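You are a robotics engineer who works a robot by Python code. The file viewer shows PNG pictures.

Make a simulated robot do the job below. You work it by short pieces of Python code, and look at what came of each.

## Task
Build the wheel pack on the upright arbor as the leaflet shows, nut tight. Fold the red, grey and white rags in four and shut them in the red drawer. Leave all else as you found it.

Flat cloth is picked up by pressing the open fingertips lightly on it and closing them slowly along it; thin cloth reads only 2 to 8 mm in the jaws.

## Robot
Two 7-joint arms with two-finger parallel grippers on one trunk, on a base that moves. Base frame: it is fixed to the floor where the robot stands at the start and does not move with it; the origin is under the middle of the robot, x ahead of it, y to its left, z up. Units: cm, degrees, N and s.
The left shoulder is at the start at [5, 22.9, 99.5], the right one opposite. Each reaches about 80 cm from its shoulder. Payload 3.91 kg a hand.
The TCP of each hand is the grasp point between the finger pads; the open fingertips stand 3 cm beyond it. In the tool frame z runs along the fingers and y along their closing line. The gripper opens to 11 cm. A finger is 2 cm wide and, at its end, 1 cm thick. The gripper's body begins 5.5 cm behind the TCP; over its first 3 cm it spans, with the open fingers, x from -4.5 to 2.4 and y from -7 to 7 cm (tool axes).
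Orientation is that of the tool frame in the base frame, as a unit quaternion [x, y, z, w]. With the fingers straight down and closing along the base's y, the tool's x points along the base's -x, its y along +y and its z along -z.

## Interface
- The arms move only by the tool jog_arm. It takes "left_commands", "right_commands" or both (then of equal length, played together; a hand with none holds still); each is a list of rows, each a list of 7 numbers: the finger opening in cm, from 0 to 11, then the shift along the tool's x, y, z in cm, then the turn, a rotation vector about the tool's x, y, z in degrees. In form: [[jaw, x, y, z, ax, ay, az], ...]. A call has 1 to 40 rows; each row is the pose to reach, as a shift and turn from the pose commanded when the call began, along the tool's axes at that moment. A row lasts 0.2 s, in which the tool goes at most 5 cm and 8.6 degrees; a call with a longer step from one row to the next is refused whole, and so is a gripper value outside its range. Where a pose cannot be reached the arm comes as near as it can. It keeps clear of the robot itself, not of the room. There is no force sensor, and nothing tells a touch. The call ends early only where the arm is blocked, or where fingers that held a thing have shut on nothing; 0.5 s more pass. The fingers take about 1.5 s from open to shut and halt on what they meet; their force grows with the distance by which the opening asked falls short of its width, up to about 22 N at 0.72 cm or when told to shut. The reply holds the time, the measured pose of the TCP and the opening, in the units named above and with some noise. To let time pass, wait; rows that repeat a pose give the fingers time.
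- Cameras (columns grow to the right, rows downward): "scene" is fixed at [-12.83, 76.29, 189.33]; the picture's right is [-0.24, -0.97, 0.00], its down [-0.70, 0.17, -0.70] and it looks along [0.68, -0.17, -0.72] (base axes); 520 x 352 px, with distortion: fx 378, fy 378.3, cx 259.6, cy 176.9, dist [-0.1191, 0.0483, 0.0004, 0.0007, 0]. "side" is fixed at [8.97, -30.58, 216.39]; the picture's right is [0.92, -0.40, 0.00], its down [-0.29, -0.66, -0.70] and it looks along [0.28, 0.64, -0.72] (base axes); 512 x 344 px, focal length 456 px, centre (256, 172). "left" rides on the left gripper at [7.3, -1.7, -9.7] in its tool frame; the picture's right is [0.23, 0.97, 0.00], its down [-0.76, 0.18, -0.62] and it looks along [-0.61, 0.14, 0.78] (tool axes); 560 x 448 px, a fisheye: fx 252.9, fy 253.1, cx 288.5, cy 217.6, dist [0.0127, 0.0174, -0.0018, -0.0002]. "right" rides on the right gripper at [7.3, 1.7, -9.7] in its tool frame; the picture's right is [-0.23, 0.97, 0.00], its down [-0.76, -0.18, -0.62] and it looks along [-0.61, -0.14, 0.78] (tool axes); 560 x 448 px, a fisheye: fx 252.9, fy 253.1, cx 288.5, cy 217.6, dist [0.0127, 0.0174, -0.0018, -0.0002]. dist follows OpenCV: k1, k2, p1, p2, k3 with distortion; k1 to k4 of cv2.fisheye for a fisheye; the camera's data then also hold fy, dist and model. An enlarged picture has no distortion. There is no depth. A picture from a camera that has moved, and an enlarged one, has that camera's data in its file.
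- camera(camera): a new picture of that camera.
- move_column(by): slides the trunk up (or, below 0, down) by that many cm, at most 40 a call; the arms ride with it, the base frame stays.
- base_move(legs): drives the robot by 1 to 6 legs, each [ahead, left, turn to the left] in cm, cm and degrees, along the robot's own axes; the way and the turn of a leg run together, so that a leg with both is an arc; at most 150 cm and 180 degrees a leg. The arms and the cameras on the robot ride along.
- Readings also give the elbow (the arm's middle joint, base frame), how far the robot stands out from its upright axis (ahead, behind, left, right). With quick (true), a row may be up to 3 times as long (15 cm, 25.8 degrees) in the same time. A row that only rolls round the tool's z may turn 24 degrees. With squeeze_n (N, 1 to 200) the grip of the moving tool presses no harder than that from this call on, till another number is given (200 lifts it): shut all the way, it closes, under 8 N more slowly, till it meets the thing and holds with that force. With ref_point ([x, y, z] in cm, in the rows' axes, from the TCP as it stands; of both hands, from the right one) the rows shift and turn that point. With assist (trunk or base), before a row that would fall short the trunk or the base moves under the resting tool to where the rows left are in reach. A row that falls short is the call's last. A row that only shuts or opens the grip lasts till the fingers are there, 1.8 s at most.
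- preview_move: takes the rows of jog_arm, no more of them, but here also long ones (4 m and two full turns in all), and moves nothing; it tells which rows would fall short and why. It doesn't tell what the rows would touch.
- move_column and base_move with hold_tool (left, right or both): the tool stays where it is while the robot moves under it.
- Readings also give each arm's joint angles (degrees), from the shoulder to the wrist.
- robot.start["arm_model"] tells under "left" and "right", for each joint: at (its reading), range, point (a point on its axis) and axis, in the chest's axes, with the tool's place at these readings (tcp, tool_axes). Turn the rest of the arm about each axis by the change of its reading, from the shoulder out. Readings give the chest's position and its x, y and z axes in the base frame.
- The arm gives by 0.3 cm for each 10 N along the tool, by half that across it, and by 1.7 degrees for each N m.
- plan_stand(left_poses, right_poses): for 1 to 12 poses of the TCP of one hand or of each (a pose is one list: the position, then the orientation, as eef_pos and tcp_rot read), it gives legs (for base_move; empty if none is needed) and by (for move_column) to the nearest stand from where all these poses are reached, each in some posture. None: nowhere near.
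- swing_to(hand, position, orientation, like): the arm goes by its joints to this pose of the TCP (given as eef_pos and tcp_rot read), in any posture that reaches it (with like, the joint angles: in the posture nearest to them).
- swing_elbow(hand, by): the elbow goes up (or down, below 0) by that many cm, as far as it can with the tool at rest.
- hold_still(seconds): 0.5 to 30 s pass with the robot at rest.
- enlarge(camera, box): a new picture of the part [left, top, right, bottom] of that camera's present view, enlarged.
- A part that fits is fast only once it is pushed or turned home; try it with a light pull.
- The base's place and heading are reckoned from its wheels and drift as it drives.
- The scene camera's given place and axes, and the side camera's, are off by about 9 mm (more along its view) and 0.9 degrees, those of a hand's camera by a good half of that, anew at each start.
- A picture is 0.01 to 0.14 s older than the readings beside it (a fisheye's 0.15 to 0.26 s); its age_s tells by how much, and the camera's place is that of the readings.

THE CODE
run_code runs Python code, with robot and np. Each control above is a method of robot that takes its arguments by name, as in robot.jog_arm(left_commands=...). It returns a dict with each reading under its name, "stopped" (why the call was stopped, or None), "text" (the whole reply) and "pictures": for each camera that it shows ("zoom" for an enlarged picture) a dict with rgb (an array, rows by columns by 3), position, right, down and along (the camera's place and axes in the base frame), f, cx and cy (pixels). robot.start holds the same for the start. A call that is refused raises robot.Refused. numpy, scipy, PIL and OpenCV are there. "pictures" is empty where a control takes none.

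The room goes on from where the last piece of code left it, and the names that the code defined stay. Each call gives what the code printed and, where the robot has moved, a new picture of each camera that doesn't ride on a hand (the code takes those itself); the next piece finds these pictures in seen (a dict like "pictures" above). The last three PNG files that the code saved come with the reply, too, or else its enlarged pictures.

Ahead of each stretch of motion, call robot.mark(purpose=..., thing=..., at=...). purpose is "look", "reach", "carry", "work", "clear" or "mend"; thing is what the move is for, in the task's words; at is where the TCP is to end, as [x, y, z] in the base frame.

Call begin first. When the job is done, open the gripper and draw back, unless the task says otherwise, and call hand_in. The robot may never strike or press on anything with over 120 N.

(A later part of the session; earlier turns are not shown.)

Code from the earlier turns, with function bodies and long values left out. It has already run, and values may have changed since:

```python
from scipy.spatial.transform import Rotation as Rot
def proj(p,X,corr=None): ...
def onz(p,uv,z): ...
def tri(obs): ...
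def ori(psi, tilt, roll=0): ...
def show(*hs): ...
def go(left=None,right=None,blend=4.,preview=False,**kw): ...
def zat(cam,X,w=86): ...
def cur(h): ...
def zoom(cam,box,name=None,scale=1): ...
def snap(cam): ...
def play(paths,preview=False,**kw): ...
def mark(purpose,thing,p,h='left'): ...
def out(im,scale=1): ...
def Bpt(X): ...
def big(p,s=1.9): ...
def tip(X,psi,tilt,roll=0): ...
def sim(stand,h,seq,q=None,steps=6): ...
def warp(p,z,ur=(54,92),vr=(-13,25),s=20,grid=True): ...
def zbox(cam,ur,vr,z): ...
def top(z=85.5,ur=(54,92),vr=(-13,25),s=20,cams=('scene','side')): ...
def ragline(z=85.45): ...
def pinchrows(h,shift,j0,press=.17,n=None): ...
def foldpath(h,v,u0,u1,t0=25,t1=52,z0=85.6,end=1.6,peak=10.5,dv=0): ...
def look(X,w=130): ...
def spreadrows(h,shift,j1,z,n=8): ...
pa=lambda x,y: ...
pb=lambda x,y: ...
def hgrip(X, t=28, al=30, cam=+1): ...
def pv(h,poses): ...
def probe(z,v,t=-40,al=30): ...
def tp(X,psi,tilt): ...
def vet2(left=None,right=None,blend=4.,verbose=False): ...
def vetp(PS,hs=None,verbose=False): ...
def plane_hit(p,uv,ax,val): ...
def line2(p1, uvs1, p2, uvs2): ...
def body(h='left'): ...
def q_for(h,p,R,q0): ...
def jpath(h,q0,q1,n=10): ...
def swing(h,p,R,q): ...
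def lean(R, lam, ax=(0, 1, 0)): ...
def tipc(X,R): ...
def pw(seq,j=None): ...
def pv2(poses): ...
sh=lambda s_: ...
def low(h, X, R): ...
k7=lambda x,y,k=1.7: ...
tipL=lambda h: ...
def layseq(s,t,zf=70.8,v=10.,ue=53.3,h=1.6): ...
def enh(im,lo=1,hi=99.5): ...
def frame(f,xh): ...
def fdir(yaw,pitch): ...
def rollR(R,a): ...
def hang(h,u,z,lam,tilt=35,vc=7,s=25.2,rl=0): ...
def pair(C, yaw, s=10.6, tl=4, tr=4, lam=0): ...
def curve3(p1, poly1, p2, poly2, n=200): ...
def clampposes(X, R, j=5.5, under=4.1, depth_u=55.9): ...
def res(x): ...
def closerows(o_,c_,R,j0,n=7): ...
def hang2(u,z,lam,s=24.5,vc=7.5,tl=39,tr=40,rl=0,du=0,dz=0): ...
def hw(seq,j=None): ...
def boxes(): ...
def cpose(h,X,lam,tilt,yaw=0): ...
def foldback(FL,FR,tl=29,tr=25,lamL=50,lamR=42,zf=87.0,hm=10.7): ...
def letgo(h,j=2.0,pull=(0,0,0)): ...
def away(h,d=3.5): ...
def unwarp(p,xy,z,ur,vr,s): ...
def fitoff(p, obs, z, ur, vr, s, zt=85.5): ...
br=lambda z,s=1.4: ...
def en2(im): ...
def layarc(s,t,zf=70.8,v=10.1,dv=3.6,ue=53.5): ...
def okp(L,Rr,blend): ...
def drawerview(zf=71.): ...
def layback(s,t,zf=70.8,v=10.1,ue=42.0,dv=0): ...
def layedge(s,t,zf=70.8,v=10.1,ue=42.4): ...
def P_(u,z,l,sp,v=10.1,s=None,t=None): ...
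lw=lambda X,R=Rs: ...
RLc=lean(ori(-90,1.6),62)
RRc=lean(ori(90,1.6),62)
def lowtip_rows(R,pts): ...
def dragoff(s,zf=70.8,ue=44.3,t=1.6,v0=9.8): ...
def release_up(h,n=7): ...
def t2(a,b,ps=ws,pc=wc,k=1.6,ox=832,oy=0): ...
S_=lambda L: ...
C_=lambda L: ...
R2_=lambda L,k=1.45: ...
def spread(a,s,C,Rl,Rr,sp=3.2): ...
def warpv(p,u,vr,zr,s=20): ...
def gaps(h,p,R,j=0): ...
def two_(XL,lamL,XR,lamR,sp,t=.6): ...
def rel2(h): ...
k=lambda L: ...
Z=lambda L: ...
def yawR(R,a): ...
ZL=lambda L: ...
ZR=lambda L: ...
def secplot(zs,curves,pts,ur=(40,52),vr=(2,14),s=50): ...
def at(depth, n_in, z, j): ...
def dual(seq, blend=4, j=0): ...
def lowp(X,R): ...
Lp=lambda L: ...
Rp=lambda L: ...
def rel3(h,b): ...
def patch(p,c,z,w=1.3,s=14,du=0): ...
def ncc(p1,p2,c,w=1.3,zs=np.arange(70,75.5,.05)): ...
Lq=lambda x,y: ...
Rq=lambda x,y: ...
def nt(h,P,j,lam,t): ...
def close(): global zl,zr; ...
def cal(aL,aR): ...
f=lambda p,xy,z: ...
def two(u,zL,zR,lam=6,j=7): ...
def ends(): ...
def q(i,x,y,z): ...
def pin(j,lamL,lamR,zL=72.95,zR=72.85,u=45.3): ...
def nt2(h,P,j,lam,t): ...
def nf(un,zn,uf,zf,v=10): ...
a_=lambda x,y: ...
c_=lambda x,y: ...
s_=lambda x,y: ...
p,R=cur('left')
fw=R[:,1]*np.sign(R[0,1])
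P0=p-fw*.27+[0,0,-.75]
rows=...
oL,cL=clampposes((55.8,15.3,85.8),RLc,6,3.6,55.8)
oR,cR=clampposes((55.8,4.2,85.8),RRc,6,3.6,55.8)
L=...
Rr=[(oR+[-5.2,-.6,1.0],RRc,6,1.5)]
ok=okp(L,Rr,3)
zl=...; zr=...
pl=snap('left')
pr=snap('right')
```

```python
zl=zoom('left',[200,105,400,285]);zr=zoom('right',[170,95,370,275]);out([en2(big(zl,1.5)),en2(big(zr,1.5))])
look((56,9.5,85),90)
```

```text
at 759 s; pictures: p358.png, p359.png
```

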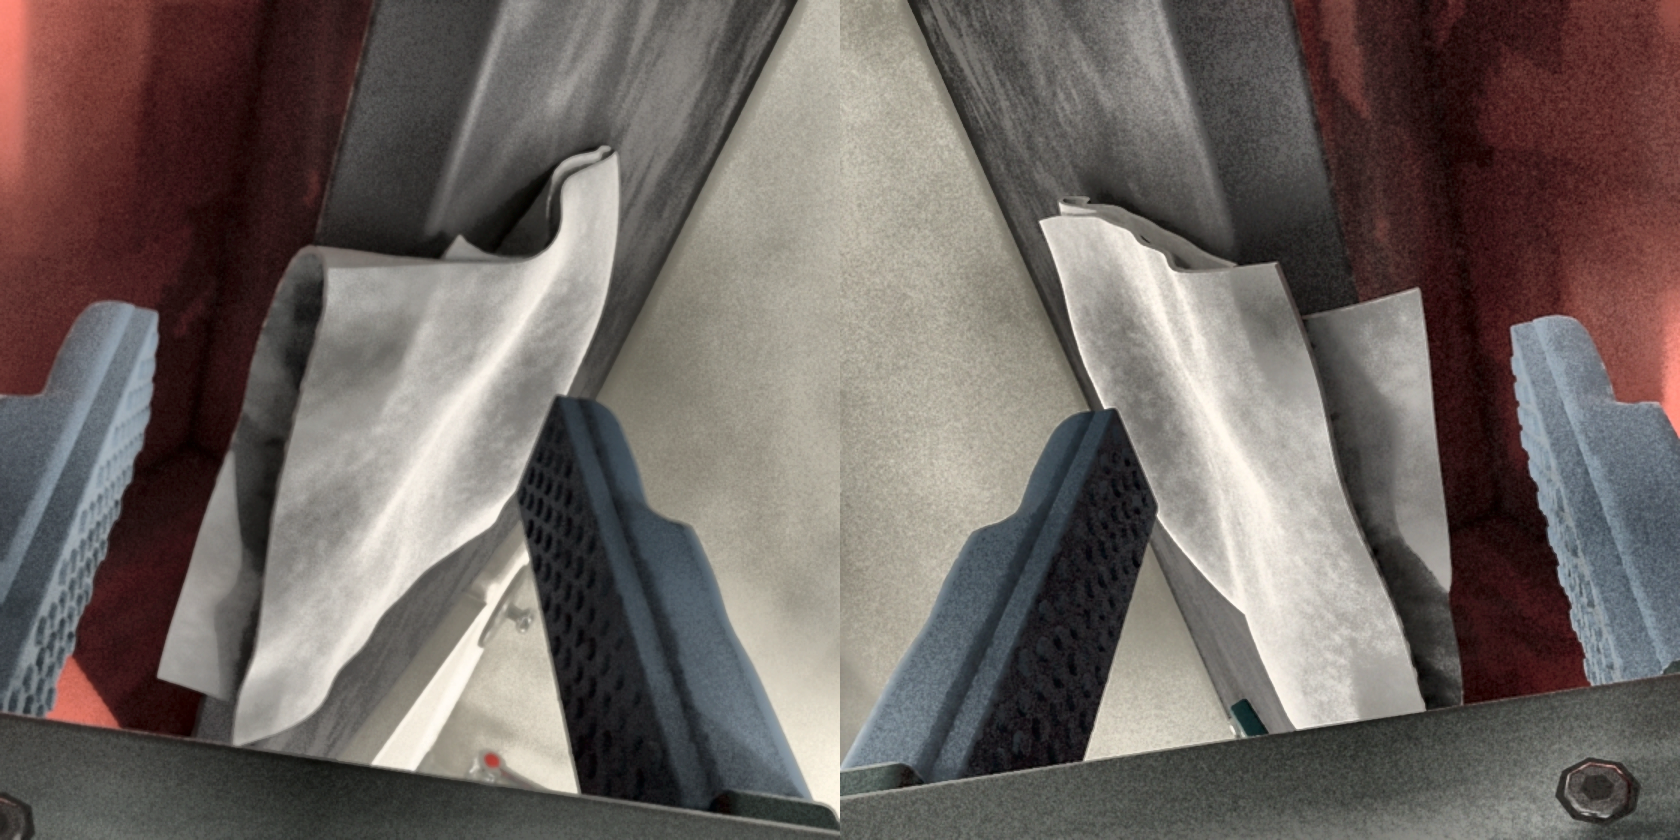

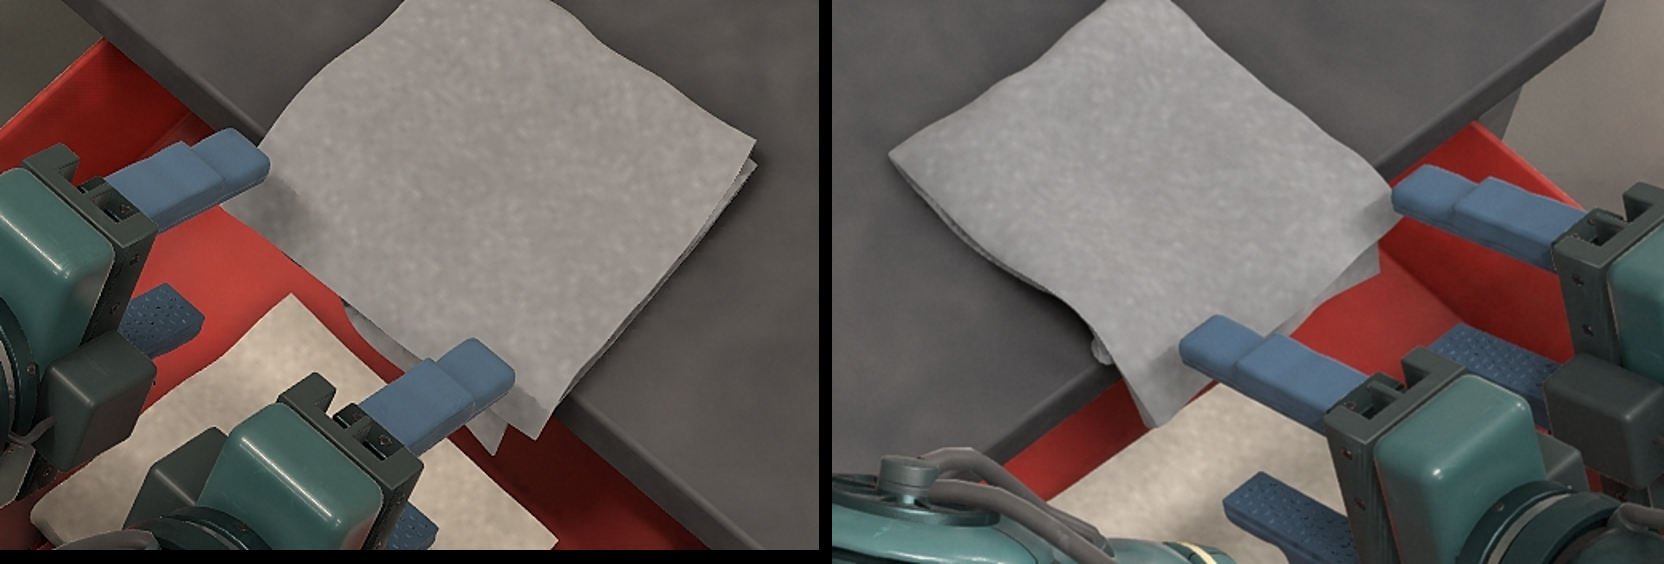

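```python
sd=zat('side',(56,9.5,85),90);sc=zat('scene',(56,9.5,85),90)
def T4(l=None,r=None,s=None,c=None):
    ob=[]
    if l: ob.append((zl,Lq(*l)))
    if r: ob.append((zr,Rq(*r)))
    if s: ob.append((sd,S_([s])[0]))
    if c: ob.append((sc,C_([c])[0]))
    X,e=tri(ob);return X.round(2),e.round(2)
print('inner',T4((158,678),(1420,288),(495,455),(1380,272)),T4((158,678),(1420,288)),T4(None,None,(495,455),(1380,272)),T4(None,(1420,288),(495,455)))
print('outer',T4(None,(1279,263),(537,439)),T4((234,742),(1279,263),(537,439)))
print('tubeL',T4((305,252),None,None,(1150,425)))
print('upperfinger R tip', T4(None,None,(500,360),(1402,185)), tipL('right'), cur('right')[1])
print('upperfinger L tip', T4(None,None,(252,147),(1192,335)), tipL('left'))
for h in('left','right'):
    p,R=cur(h);print(h,[ (p+3*R[:,2]+s*3*R[:,1]).round(2) for s in(1,-1)])
```

```text
inner (array([54.2 ,  3.64, 82.31]), array([0.34, 0.33, 0.18, 0.27])) (array([54.54,  3.62, 82.17]), array([0.25, 0.25])) (array([53.92,  3.69, 82.72]), array([0.03, 0.03])) (array([54.04,  3.52, 82.68]), array([0.2, 0.2]))
outer (array([54.46,  2.25, 84.99]), array([0.2, 0.2])) (array([54.76,  2.42, 84.57]), array([0.24, 0.37, 0.21]))
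tubeL (array([54.06, 16.4 , 84.02]), array([0.26, 0.26]))
upperfinger R tip (array([54.04,  4.18, 88.61]), array([0.06, 0.06])) [52.01  3.6  85.85] [[ 0.02 -0.47  0.88]
 [-1.    0.    0.03]
 [-0.01 -0.88 -0.47]]
upperfinger L tip (array([53.95, 15.28, 89.19]), array([0.03, 0.03])) [52.01 15.6  86.05]
left [array([53.42, 15.6 , 88.7 ]), array([50.6, 15.6, 83.4])]
right [array([50.6,  3.6, 83.2]), array([53.42,  3.6 , 88.5 ])]
at 759 s; pictures: 1574_zoom.png, 1575_zoom.png
```

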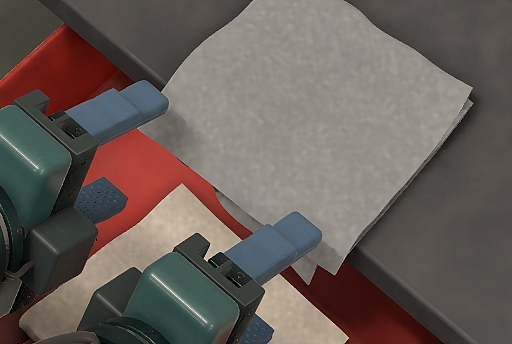

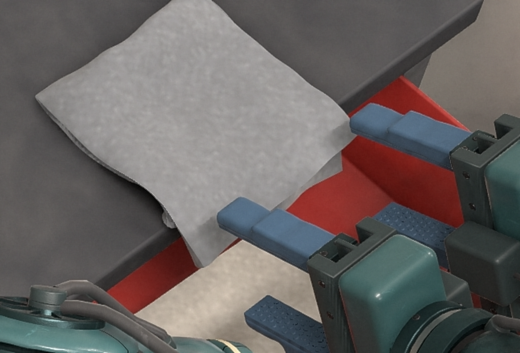

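```python
vR=4.55;vL=15.3
wR=lowtip_rows(RRc,[((51.7,3.9,81.5),7.7),((53.3,4.3,80.6),8.7),((55.,vR,80.5),8.8),((56.4,vR,80.7),8.6)])
wL=lowtip_rows(RLc,[((51.7,15.5,82.5),6.9),((53.3,15.4,81.8),7.5),((54.8,vL,81.7),7.6),((55.8,vL,81.7),7.5)])
L=[(*w,1.6) for w in wL];Rr=[(*w,1.6) for w in wR]
vet2(L,Rr,blend=1.);print(okp(L,Rr,1.))
print(RLc.round(3),RRc.round(3))
```

```text
left 5 rows {'ik': (-0.0, 4), 'table.f': (1.3, 4)} q range [  69.   25. -128.  118.   -9. -100.   33.] [  72.   26. -126.  125.   -7.  -91.   33.]
right 5 rows {'ik': (-0.0, 4), 'table.f': (2.0, 4), 'front': (3.9, 0)} q range [  69.   10. -124.  108.   -1. -103.   32.] [  71.   11. -122.  117.    1.  -93.   34.]
hand-hand 2.3 at row 4
every row is in reach
True
[[ 0.03  0.47  0.88]
 [ 1.    0.   -0.03]
 [-0.01  0.88 -0.47]] [[ 0.03 -0.47  0.88]
 [-1.    0.    0.03]
 [-0.01 -0.88 -0.47]]
at 759 s; pictures: scene, side
```

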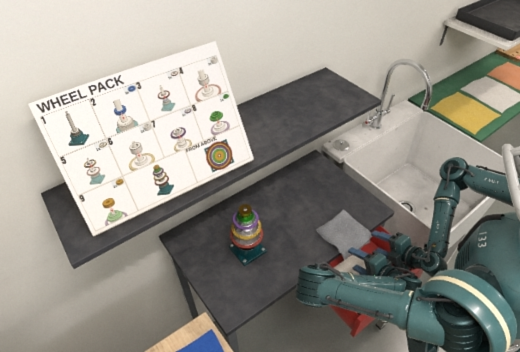

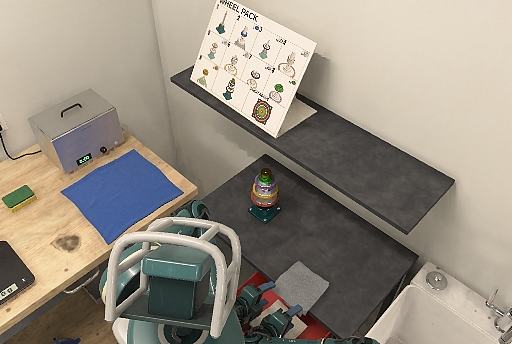

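```python
mark('reach','grey rag',wL[-1][0],'left')
go(L,Rr,blend=1.)
zl=zoom('left',[170,105,410,297]);zr=zoom('right',[160,95,400,287]);out([en2(big(zl,1.5)),en2(big(zr,1.5))])
```

```text
left t=760.8 at [54.94 15.37 86.46] off [ 0.03 -0.01  0.04] rot off [-0.05  0.05 -0.07] jaw 7.56 q [  70.   27. -124.  118.   -8.  -91.   31.] elbow [ 44.  42. 109.]
right t=760.8 at [55.8   4.48 85.91] off [0.03 0.01 0.01] rot off [ 0.08  0.13 -0.12] jaw 8.78 q [  71.   11. -122.  108.    1.  -93.   32.] elbow [ 46. -20. 109.]
at 761 s; pictures: scene, side, p360.png
```

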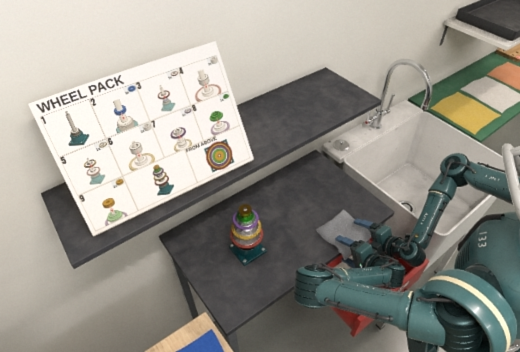

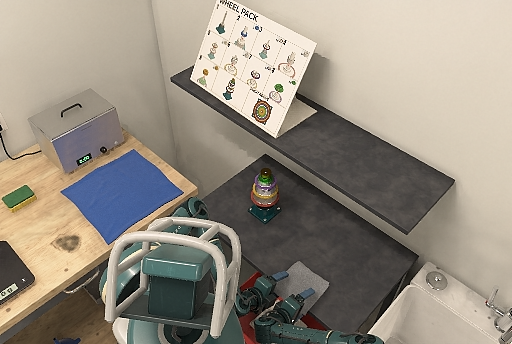

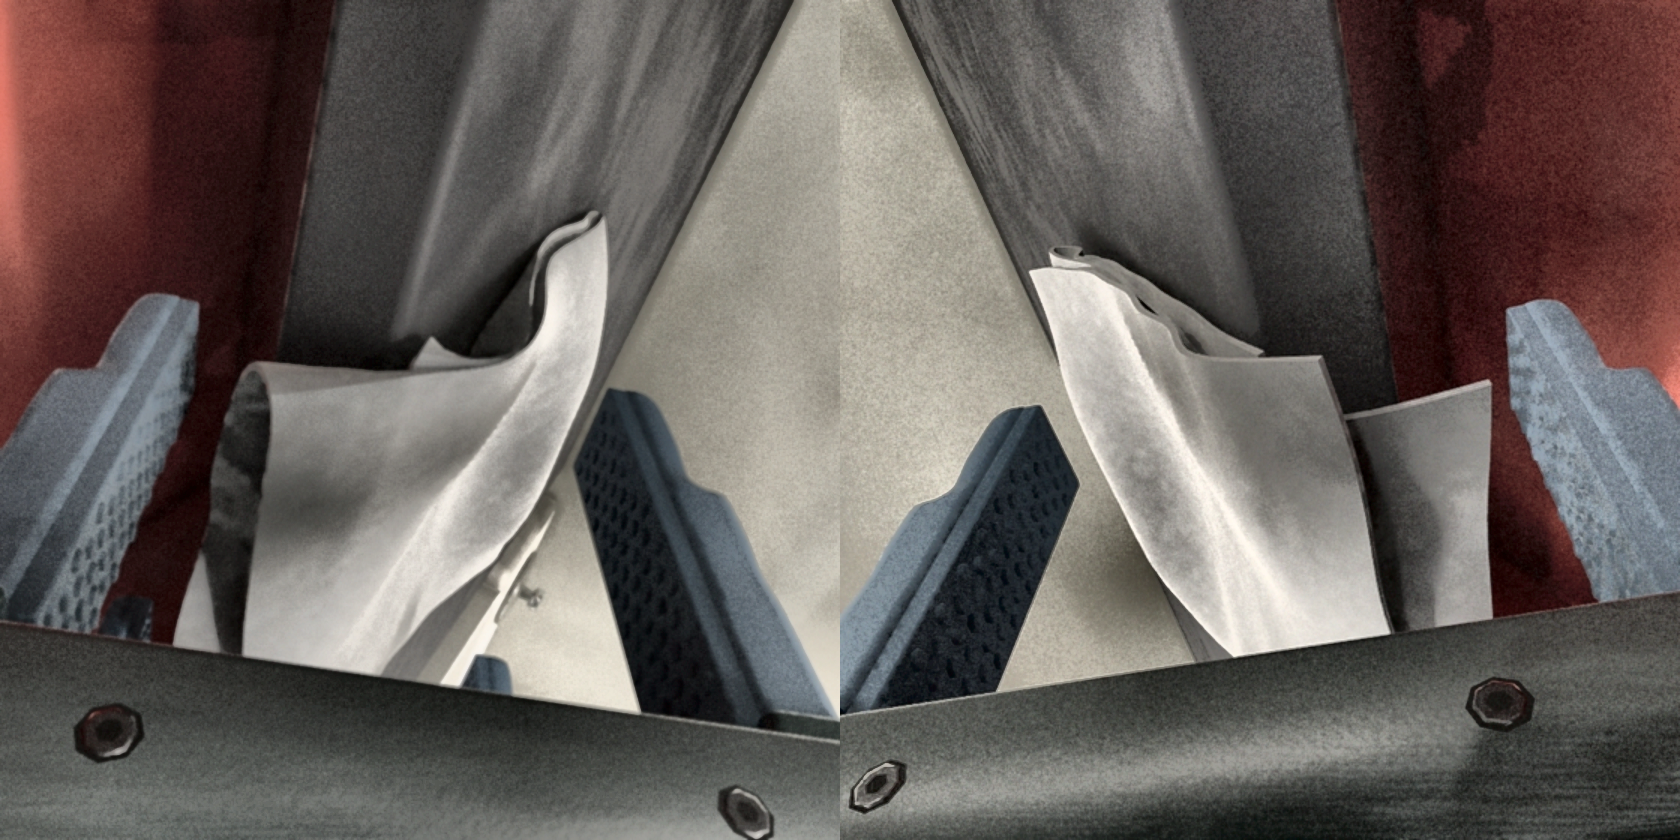

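```python
a=lowtip_rows(RRc,[((56.15,vR,81.4),7.7),((55.7,vR,82.1),6.8),((55.45,vR,82.8),5.8),((55.45,vR,83.45),4.8),((55.45,vR,84.1),3.9)])
b=lowtip_rows(RLc,[((55.75,vL,82.1),6.8),((55.6,vL,82.55),6.1),((55.55,vL,83.05),5.4),((55.5,vL,83.6),4.6),((55.5,vL,84.1),3.9)])
play({'left':b,'right':a});show('left','right')
zl=zoom('left',[190,105,410,281]);zr=zoom('right',[160,95,380,271]);out([en2(big(zl,1.5)),en2(big(zr,1.5))])
```

```text
left t=762.1 at [53.86 15.41 87.21] off [ 0.09  0.02 -0.02] rot off [0.09 0.02 0.01] jaw 3.94 q [  70.   27. -124.  120.   -8.  -93.   30.] elbow [ 44.  42. 109.]
right t=762.1 at [53.73  4.45 87.27] off [ 0.01 -0.02  0.04] rot off [ 0.08  0.13 -0.12] jaw 3.86 q [  71.   10. -122.  112.    2.  -97.   32.] elbow [ 46. -20. 109.]
at 762 s; pictures: scene, side, p361.png
```

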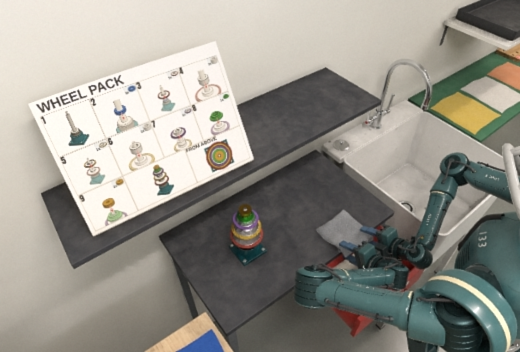

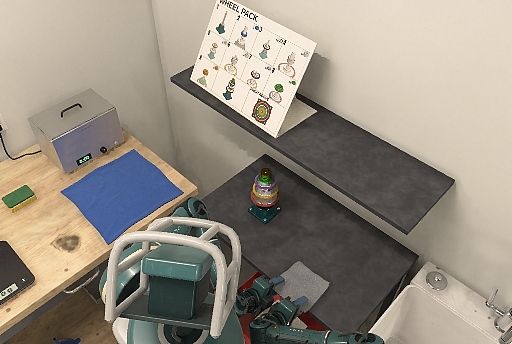

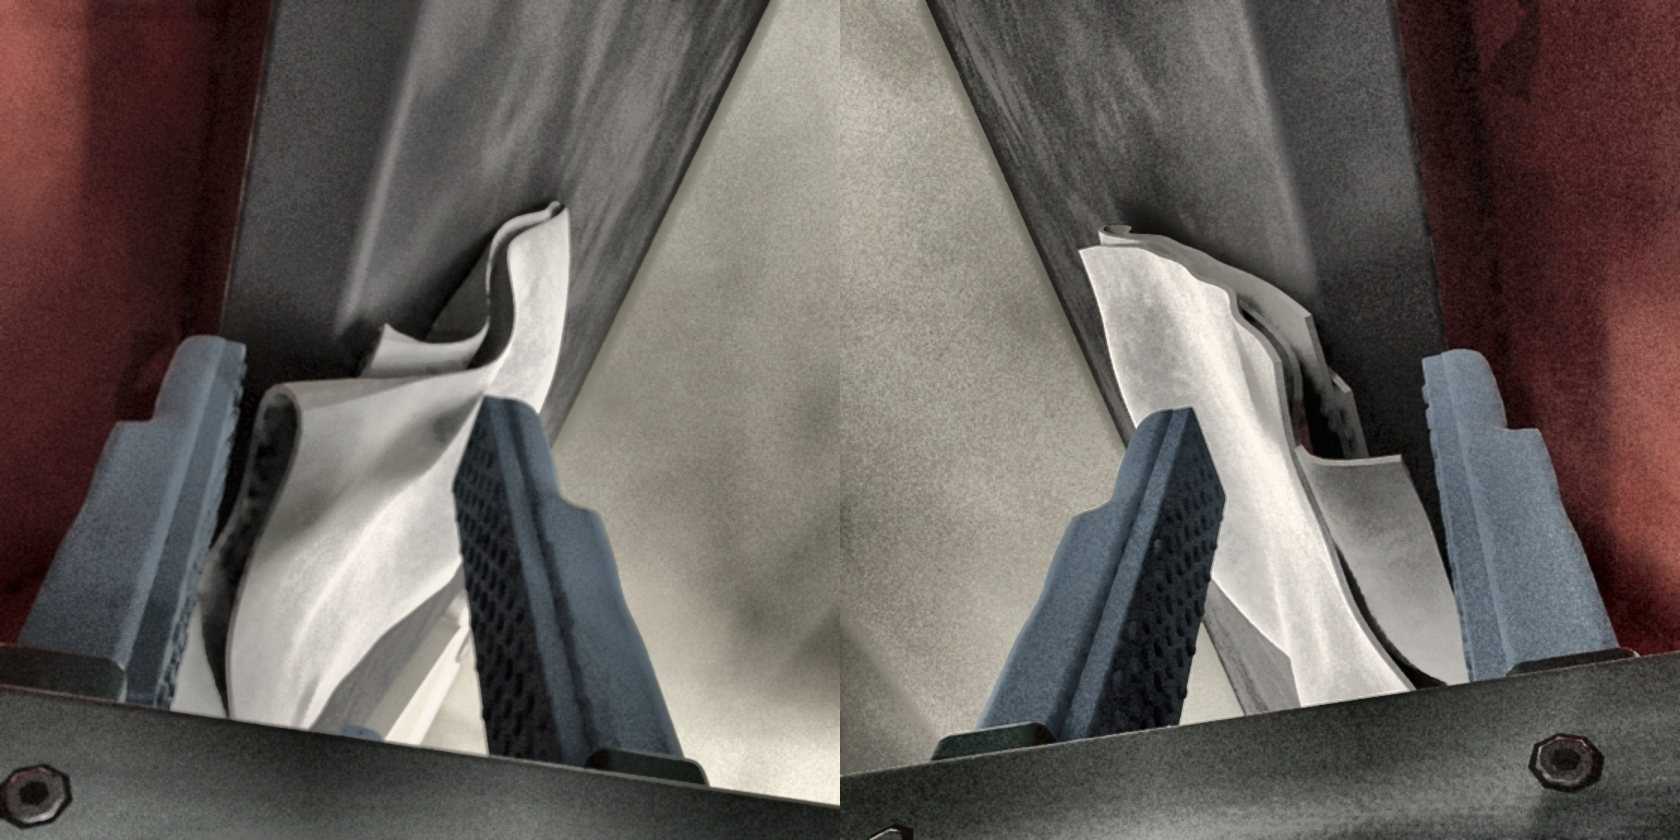

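```python
sd=zat('side',(56,7,85),86);sc=zat('scene',(56,7,85),86)
out([big(sd,1.6),big(sc,1.6)])
z2=zoom('right',[250,150,350,240]);z3=zoom('left',[220,170,340,290]);out([en2(big(z3,1.5)),en2(big(z2,1.5))])
```

```text
at 762 s; pictures: p362.png, p363.png
```

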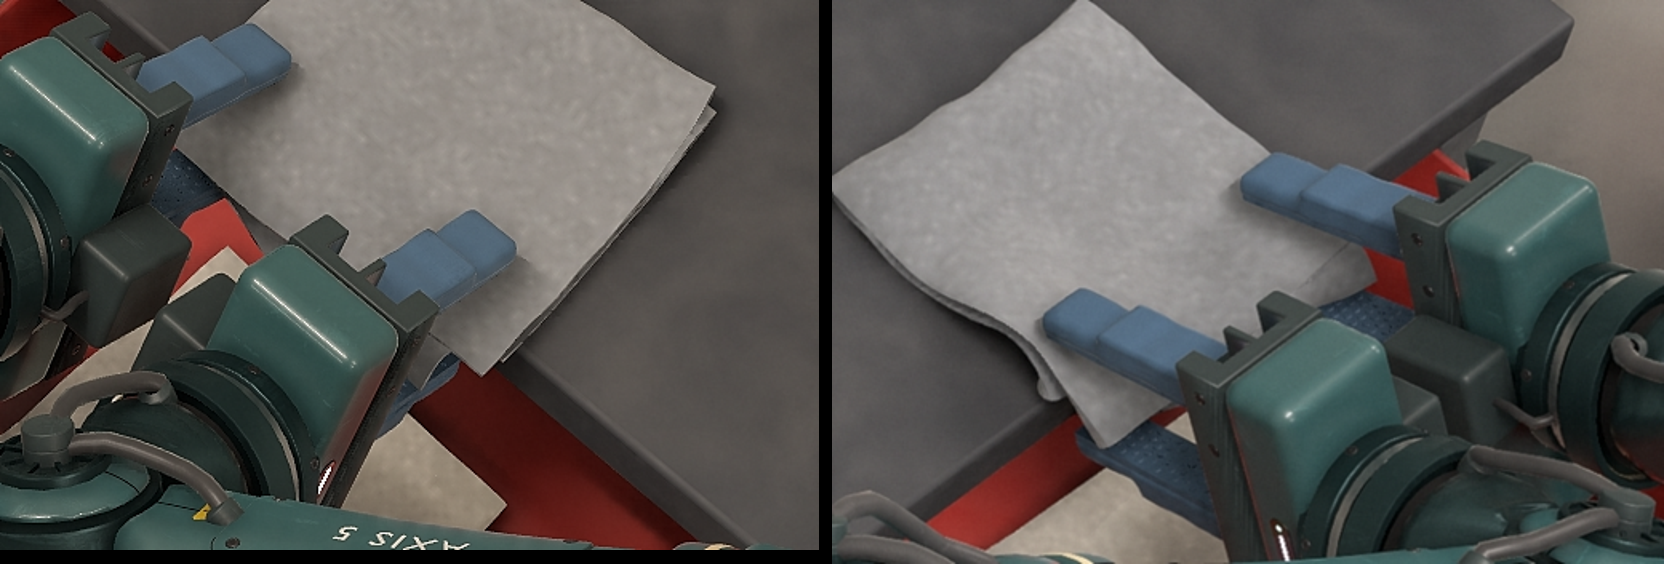

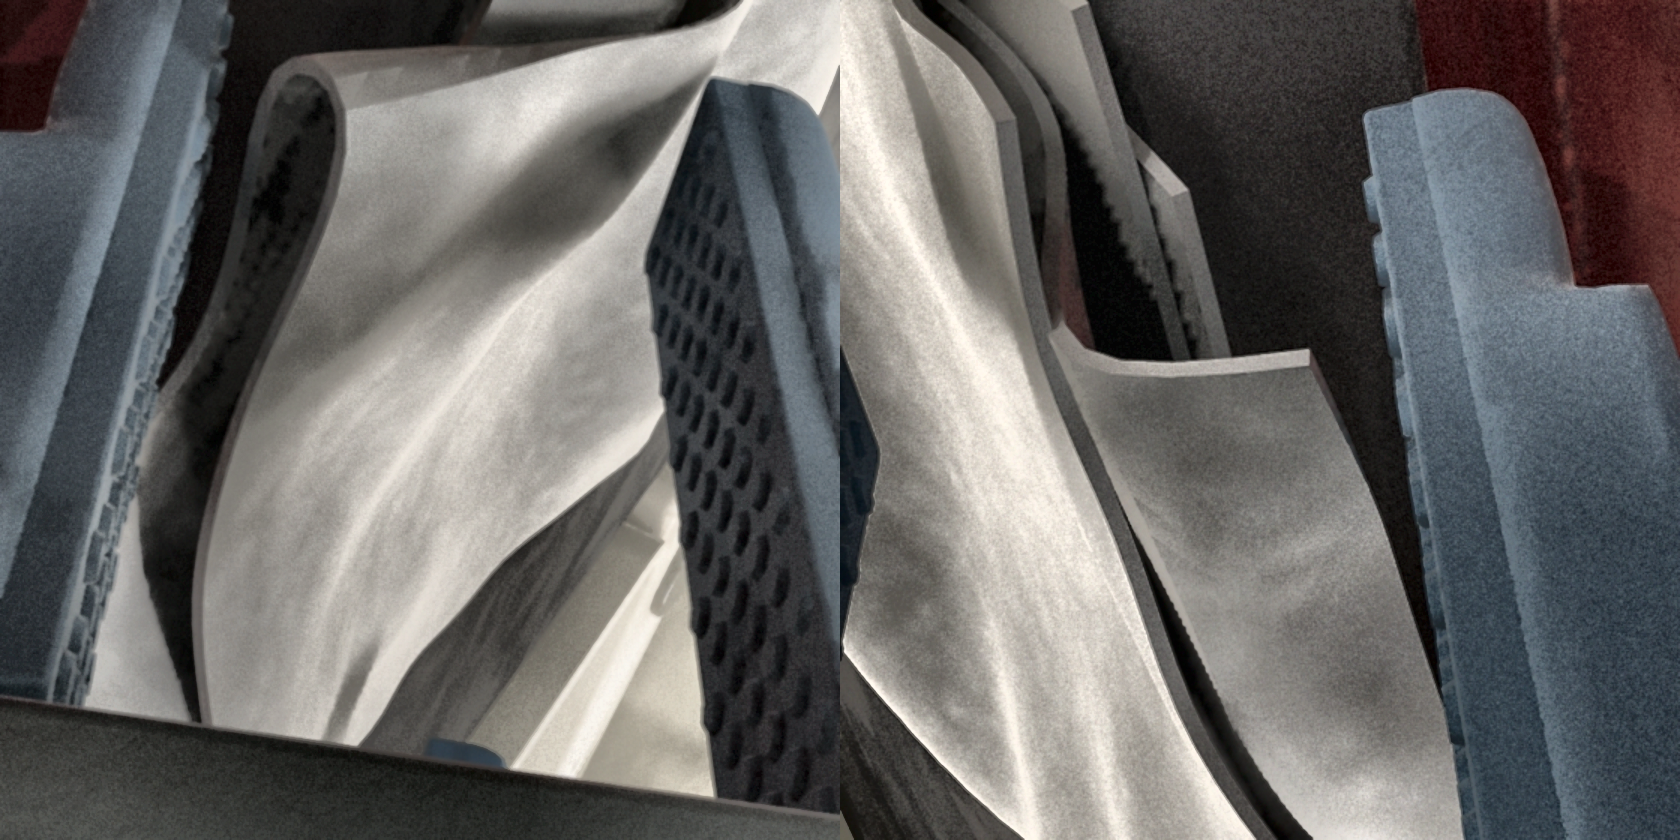

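```python
R2=lambda x,y:((x-840)/1.5,y/1.5)
print('inner',tri([(z2,R2(1310,350)),(sd,S_([(418,390)])[0]),(sc,C_([(1375,285)])[0])]))
print('outer',tri([(z2,R2(1005,115)),(sd,S_([(481,376)])[0])]))
print('low corner a',tri([(z2,R2(1085,5)),(sd,S_([(502,364)])[0])]))
for nm,q in(('lowest',(1188,190)),('lowest b',(1228,355)),('low2',(1085,5)),('low2 b',(1190,358))):
    print(nm,[onz(z2,R2(*q),z).round(2) for z in(85.0,85.3,85.6)])
print('table edge',[onz(zr,Rq(*q),85.3).round(2) for q in((1255,50),(1280,150),(1300,235))])
print('table low edge',[onz(zr,Rq(*q),82.7).round(2) for q in((1400,10),(1425,200),(1443,330))])
p,R=cur('right');up=R[:,1]*np.sign(R[2,1]);t=p+3*R[:,2]-up*3.9/2
for s in(1,-1): print(t+s*R[:,0],proj(z2,t+s*R[:,0])[0]*1.5+[840,0])
```

```text
inner (array([52.88,  3.84, 85.83]), array([0.37, 0.16, 0.23]))
outer (array([54.13,  2.31, 86.94]), array([0.22, 0.22]))
low corner a (array([55.36,  2.41, 85.89]), array([0.17, 0.17]))
lowest [array([56.69,  4.4 , 85.  ]), array([55.96,  3.98, 85.3 ]), array([55.22,  3.56, 85.6 ])]
lowest b [array([56.7 ,  5.84, 85.  ]), array([55.96,  5.33, 85.3 ]), array([55.23,  4.83, 85.6 ])]
low2 [array([57.76,  3.29, 85.  ]), array([56.96,  2.94, 85.3 ]), array([56.16,  2.58, 85.6 ])]
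low2 b [array([57.5 ,  6.25, 85.  ]), array([56.71,  5.72, 85.3 ]), array([55.93,  5.19, 85.6 ])]
table edge [array([56.41, -0.99, 85.3 ]), array([56.42,  0.26, 85.3 ]), array([56.48,  1.49, 85.3 ])]
table low edge [array([57.  , -0.79, 82.7 ]), array([57.13,  1.97, 82.7 ]), array([57.21,  4.37, 82.7 ])]
[55.47  3.55 84.09] [1366.67   81.85]
[55.43  5.55 84.11] [1411.71  339.27]
at 762 s; pictures: none, as the robot has not moved
```

```python
a=lowtip_rows(RRc,[((55.1,vR,84.55),3.55),((54.85,vR,85.15),3.05),((54.8,vR,85.8),2.4),((55.05,vR,86.3),1.7),((55.4,vR,86.65),1.0),((55.6,vR,86.85),0),((55.6,vR,86.85),0),((55.6,vR,86.85),0)])
b=lowtip_rows(RLc,[((55.3,vL,84.55),3.5),((55.1,vL,85.1),2.95),((55.05,vL,85.7),2.3),((55.2,vL,86.2),1.6),((55.45,vL,86.55),.9),((55.6,vL,86.85),0),((55.6,vL,86.85),0),((55.6,vL,86.85),0)])
play({'left':b,'right':a});show('left','right')
zl=zoom('left',[195,115,375,275]);zr=zoom('right',[195,105,375,265]);out([en2(big(zl,1.5)),en2(big(zr,1.5))])
```

```text
left t=763.9 at [53.07 15.39 88.29] off [0.12 0.01 0.03] rot off [-0.05  0.05 -0.07] jaw 0.29 q [  71.   27. -124.  123.   -7.  -95.   30.] elbow [ 44.  42. 110.]
right t=763.9 at [52.98  4.44 88.27] off [ 0.03 -0.03  0.01] rot off [0.08 0.2  0.07] jaw 0.29 q [  72.   11. -122.  115.    2.  -99.   31.] elbow [ 46. -20. 109.]
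at 764 s; pictures: scene, side, p364.png
```

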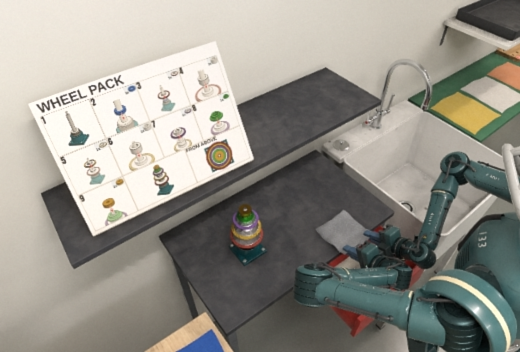

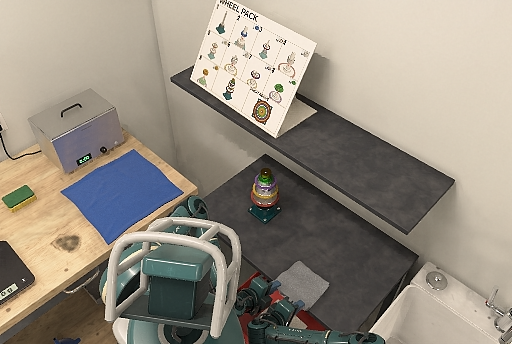

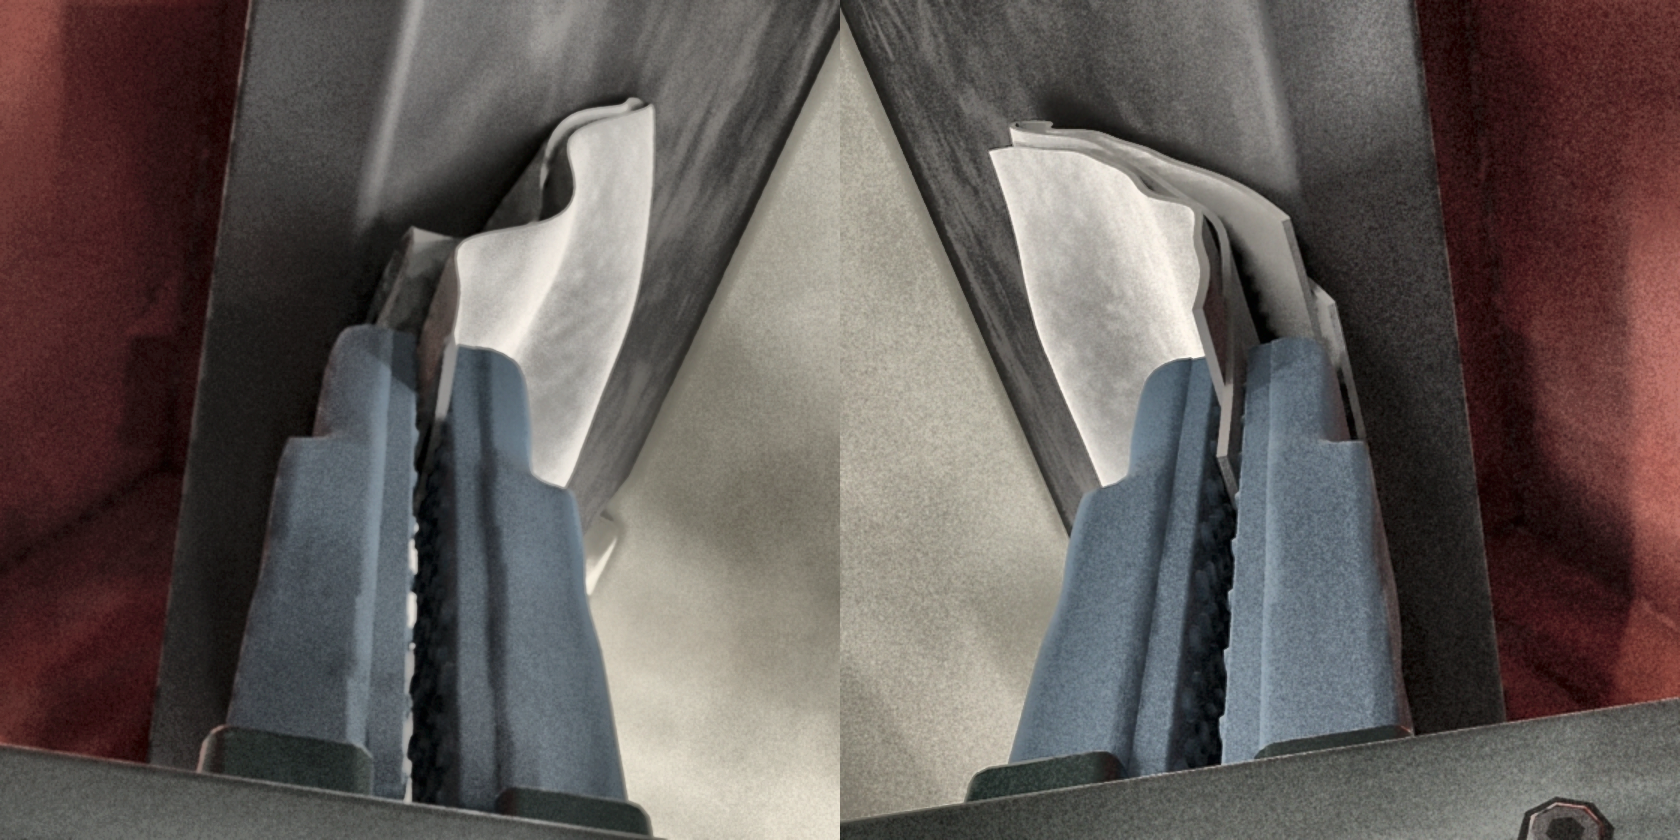

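```python
s3=10.75;vc=9.93
L,Rr=pw([P_(53.8,92,48,2.2,vc),P_(52.5,104,25,2.8,vc),P_(52,112.8,12,2.5,vc),P_(52.3,107,12,1.8,vc)],0)
vet2(L,Rr,blend=3.)
if okp(L,Rr,3.):
    mark('mend','grey rag',L[-1][0],'left')
    go(L,Rr,blend=3.)
    pl=snap('left');pr=snap('right');out([en2(big(pl,1.5)),en2(big(pr,1.5))])
```

```text
left 16 rows {'ik': (-0.0, 15), 'table.f': (2.2, 0)} q range [  72.   28. -123.  118.   -4.  -98.   -4.] [103.  36. -79. 136.  96. -91.  29.]
right 16 rows {'ik': (-0.0, 15), 'table.f': (2.2, 0)} q range [  73.   11. -120.  109.    5. -107.    1.] [ 95.  18. -70. 126.  88. -98.  30.]
hand-hand 2.3 at row 11
every row is in reach
left t=767.5 at [ 51.74  15.32 109.98] off [ 0.06 -0.07  0.05] rot off [-0.2  -0.07  0.01] jaw 0.29 q [ 98.  36. -82. 120.  90. -95.  -4.] elbow [ 43.  46. 124.]
right t=767.5 at [ 51.78   4.47 109.99] off [0.1  0.   0.06] rot off [0.25 0.28 0.09] jaw 0.29 q [ 97.  19. -80. 111.  88. -98.   1.] elbow [ 47. -25. 124.]
at 768 s; pictures: scene, side, p365.png
```

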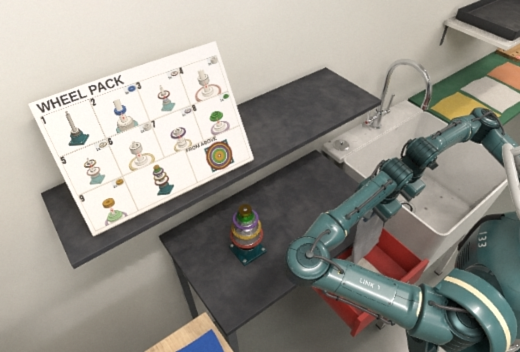

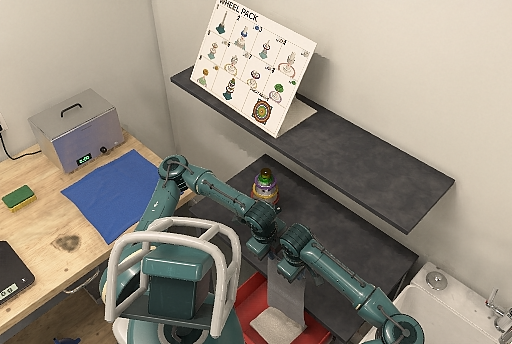

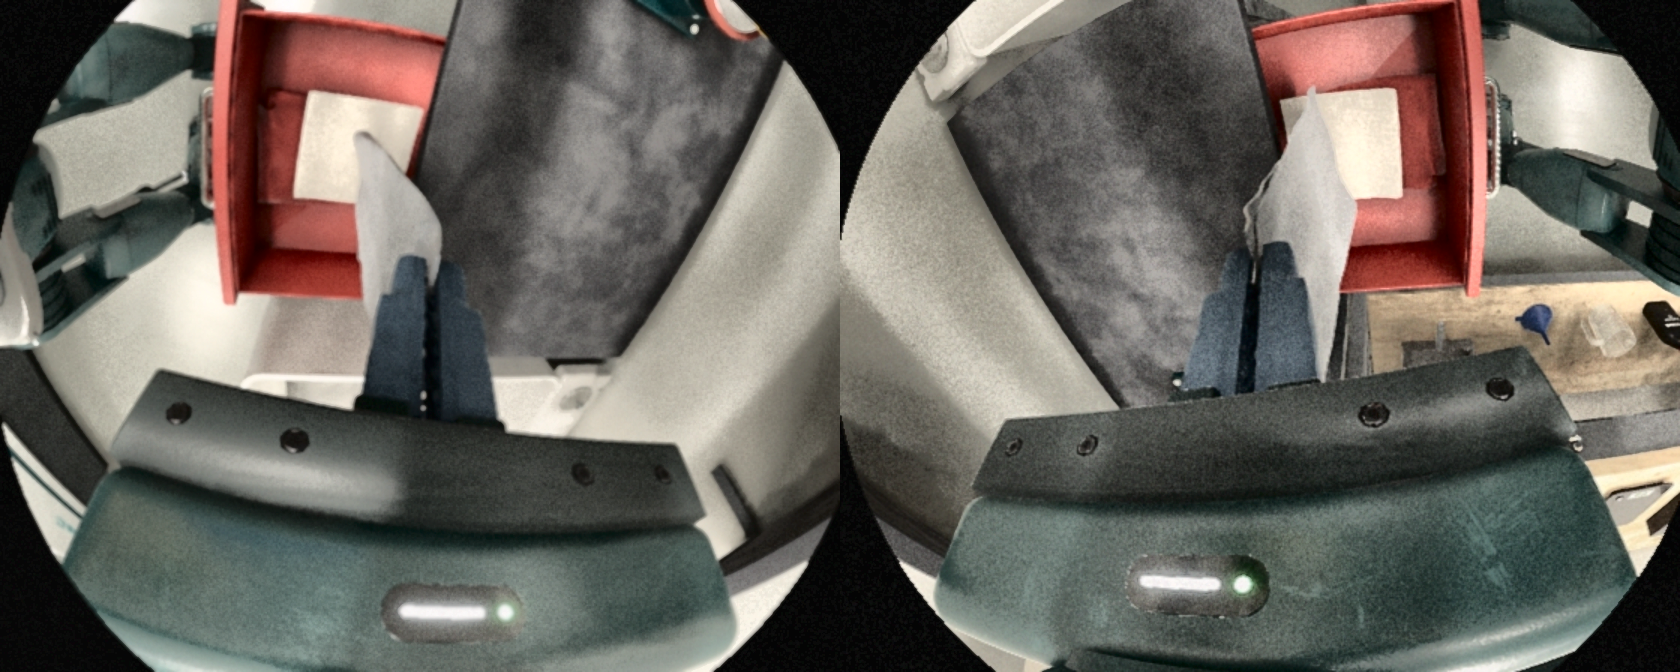

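```python
sd=zat('side',(52.5,9,88),110);sc=zat('scene',(52.5,7,86),100)
out([big(sd,1.6),big(sc,1.6)])
zl=zoom('left',[200,60,330,180]);zr=zoom('right',[250,40,380,160]);out([en2(big(zl,1.5)),en2(big(zr,1.5))])
```

```text
at 768 s; pictures: p366.png, p367.png
```

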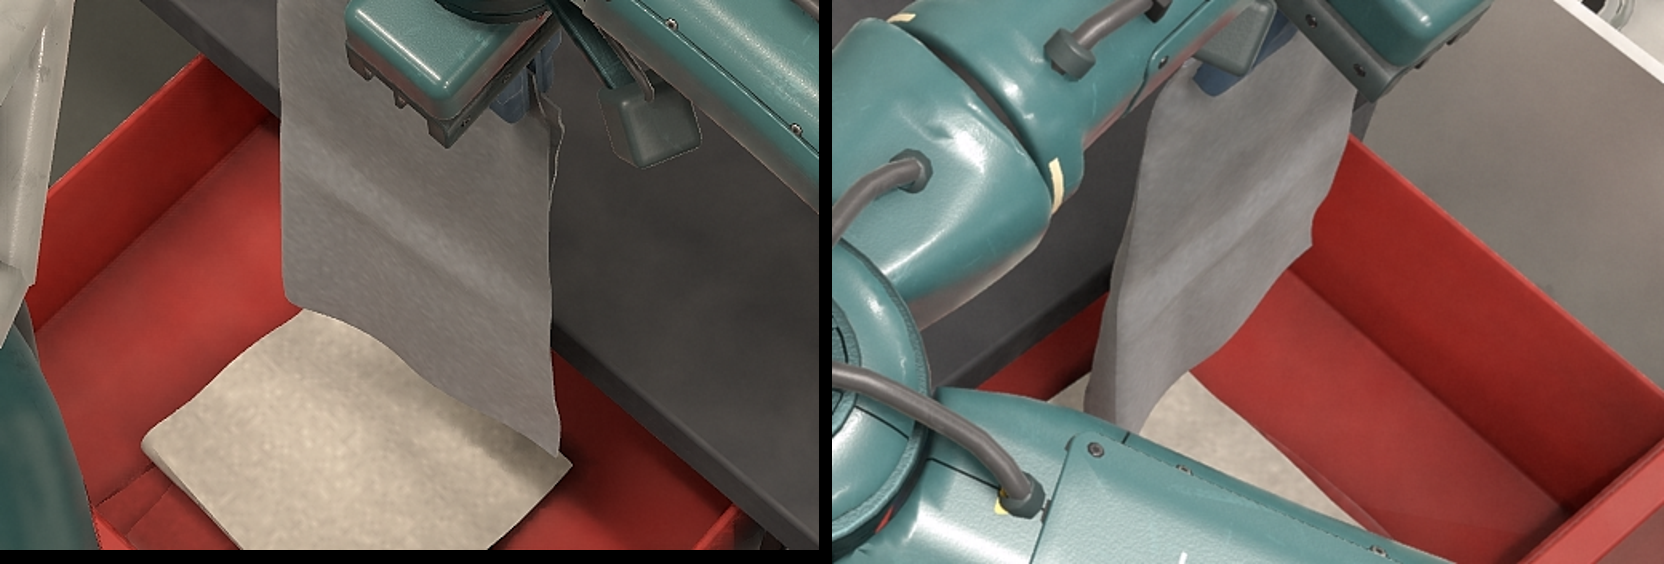

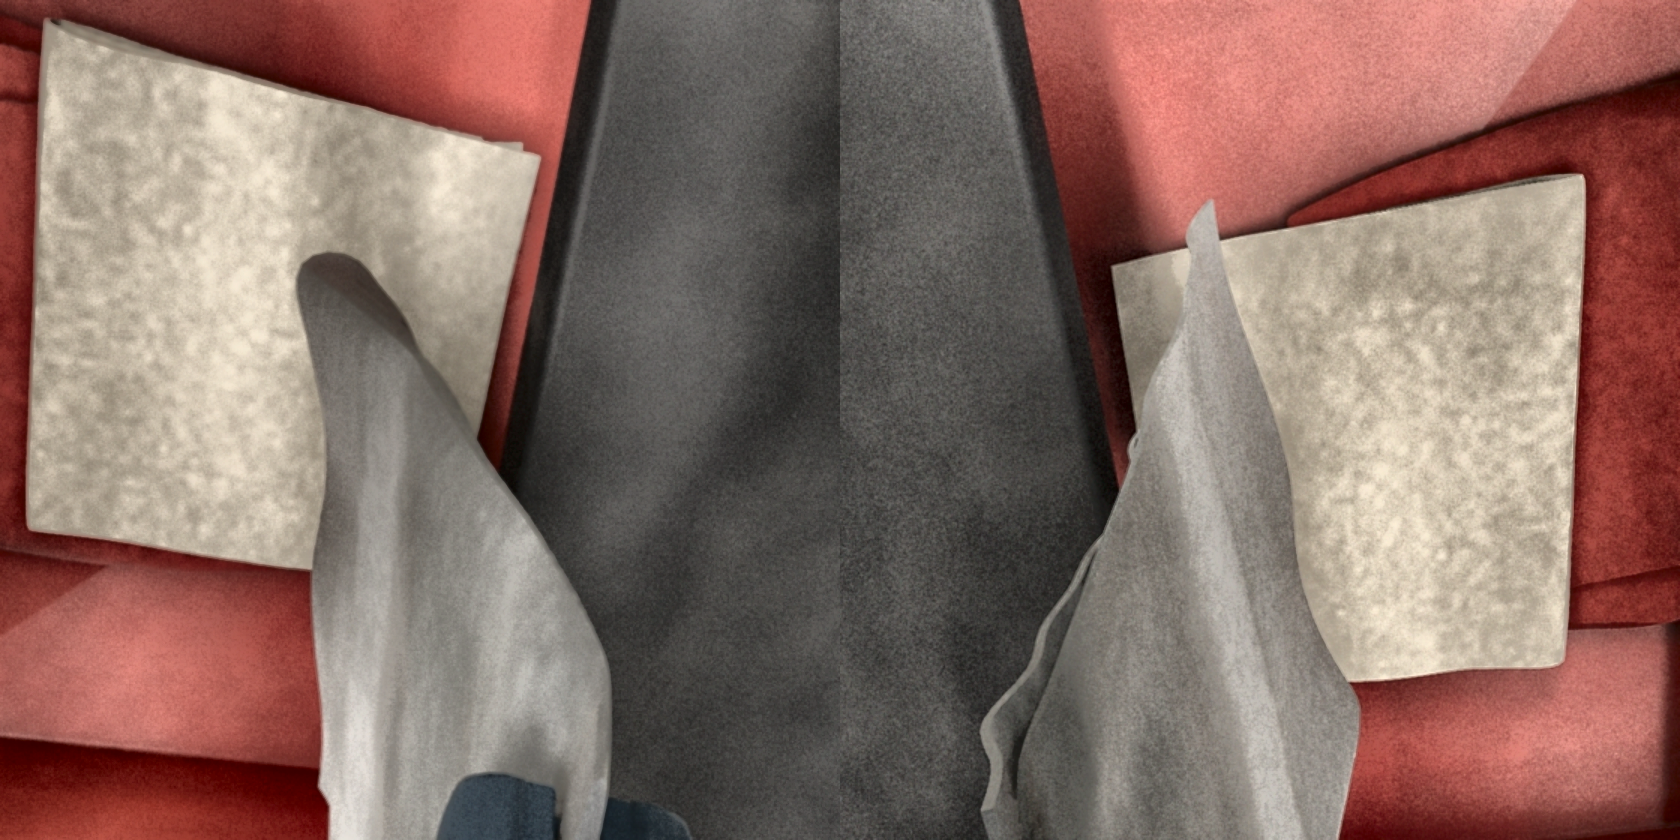

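```python
print('botR',T4(None,(1213,200),(557,457),(1311,245)),T4(None,None,(557,457),(1311,245)),T4((320,788),(1213,200),(557,457)))
print('botL',T4((300,275),(1360,710),(288,301)),T4((300,275),None,(288,301)))
print('white farR',T4(None,(1113,266),(572,464)))
print('white nearL',T4((45,20),(1563,663),(143,440)))
print('white nearR',T4((30,528),(1584,176)))
print(tipL('left'),tipL('right'))
```

```text
botR (array([53.09,  0.89, 82.28]), array([0.1 , 0.08, 0.05])) (array([53.03,  0.96, 82.36]), array([0.02, 0.02])) (array([53.09,  0.84, 82.55]), array([0.11, 0.06, 0.14]))
botL (array([51.17, 14.14, 80.78]), array([0.24, 0.15, 0.15])) (array([51.25, 14.17, 80.8 ]), array([0.19, 0.19]))
white farR (array([58.05,  2.94, 71.12]), array([0.07, 0.07]))
white nearL (array([44.94, 16.96, 72.69]), array([0.16, 0.14, 0.11]))
white nearR (array([44.41,  3.27, 72.47]), array([0.01, 0.01]))
[ 52.3  15.3 107. ] [ 52.3    4.55 107.  ]
at 768 s; pictures: none, as the robot has not moved
```

```python
def H2(u,z,lam,sp,du=0,dz=0,roll=0,v=9.93,s=10.75,t=1.6):
    # du,dz: left minus right; roll: both hands turned about u so the strip swings to +v
    half=np.sqrt(max(s*s-du*du-dz*dz,1))/2;Rx=Rot.from_euler('x',roll,degrees=True).as_matrix()
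    l=tipc((u+du/2,v+half,z+dz/2),Rx@lean(ori(-90,t),lam));r=tipc((u-du/2,v-half,z-dz/2),Rx@lean(ori(90,t),lam))
    return (*l,0,sp),(*r,0,sp)
def HH(seq): return [a for a,b in seq],[b for a,b in seq]
L,Rr=HH([H2(54.6,103,14,1.5,.5,.8,2),H2(55.8,99.5,16,1.0,1.1,1.3,4),H2(56,98,16,.7,1.1,1.3,4)])
print(L[-1][1][:,2],Rr[-1][1][:,2])
vet2(L,Rr,blend=2.)
if okp(L,Rr,2.):
    go(L,Rr,blend=2.)
    sd=zat('side',(54,9,78),100);sc=zat('scene',(54,7,78),100)
    out([big(sd,1.6),big(sc,1.6)])
    zl=zoom('left',[190,60,340,200]);zr=zoom('right',[230,50,380,190]);out([en2(big(zl,1.5)),en2(big(zr,1.5))])
```

```text
[ 0.28  0.04 -0.96] [ 0.28  0.09 -0.96]
left 10 rows {'ik': (-0.0, 9)} q range [ 91.  32. -92. 116.  74. -94.  -6.] [ 97.  35. -83. 120.  88. -89.  -4.]
right 10 rows {'ik': (-0.0, 9)} q range [ 86.  19. -89. 111.  71. -96.   0.] [ 96.  22. -81. 112.  86. -85.   1.]
hand-hand 2.2 at row 6
every row is in reach
left t=770.7 at [ 55.76  15.05 101.54] off [ 0.04 -0.07  0.01] rot off [ 0.13  0.22 -0.21] jaw 0.29 q [ 91.  32. -92. 115.  74. -89.  -6.] elbow [ 45.  44. 120.]
right t=770.7 at [ 54.68   4.34 100.29] off [0.05 0.01 0.07] rot off [0.29 0.02 0.32] jaw 0.29 q [ 87.  22. -89. 112.  72. -85.   0.] elbow [ 47. -26. 118.]
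at 771 s; pictures: scene, side, p368.png, p369.png
```

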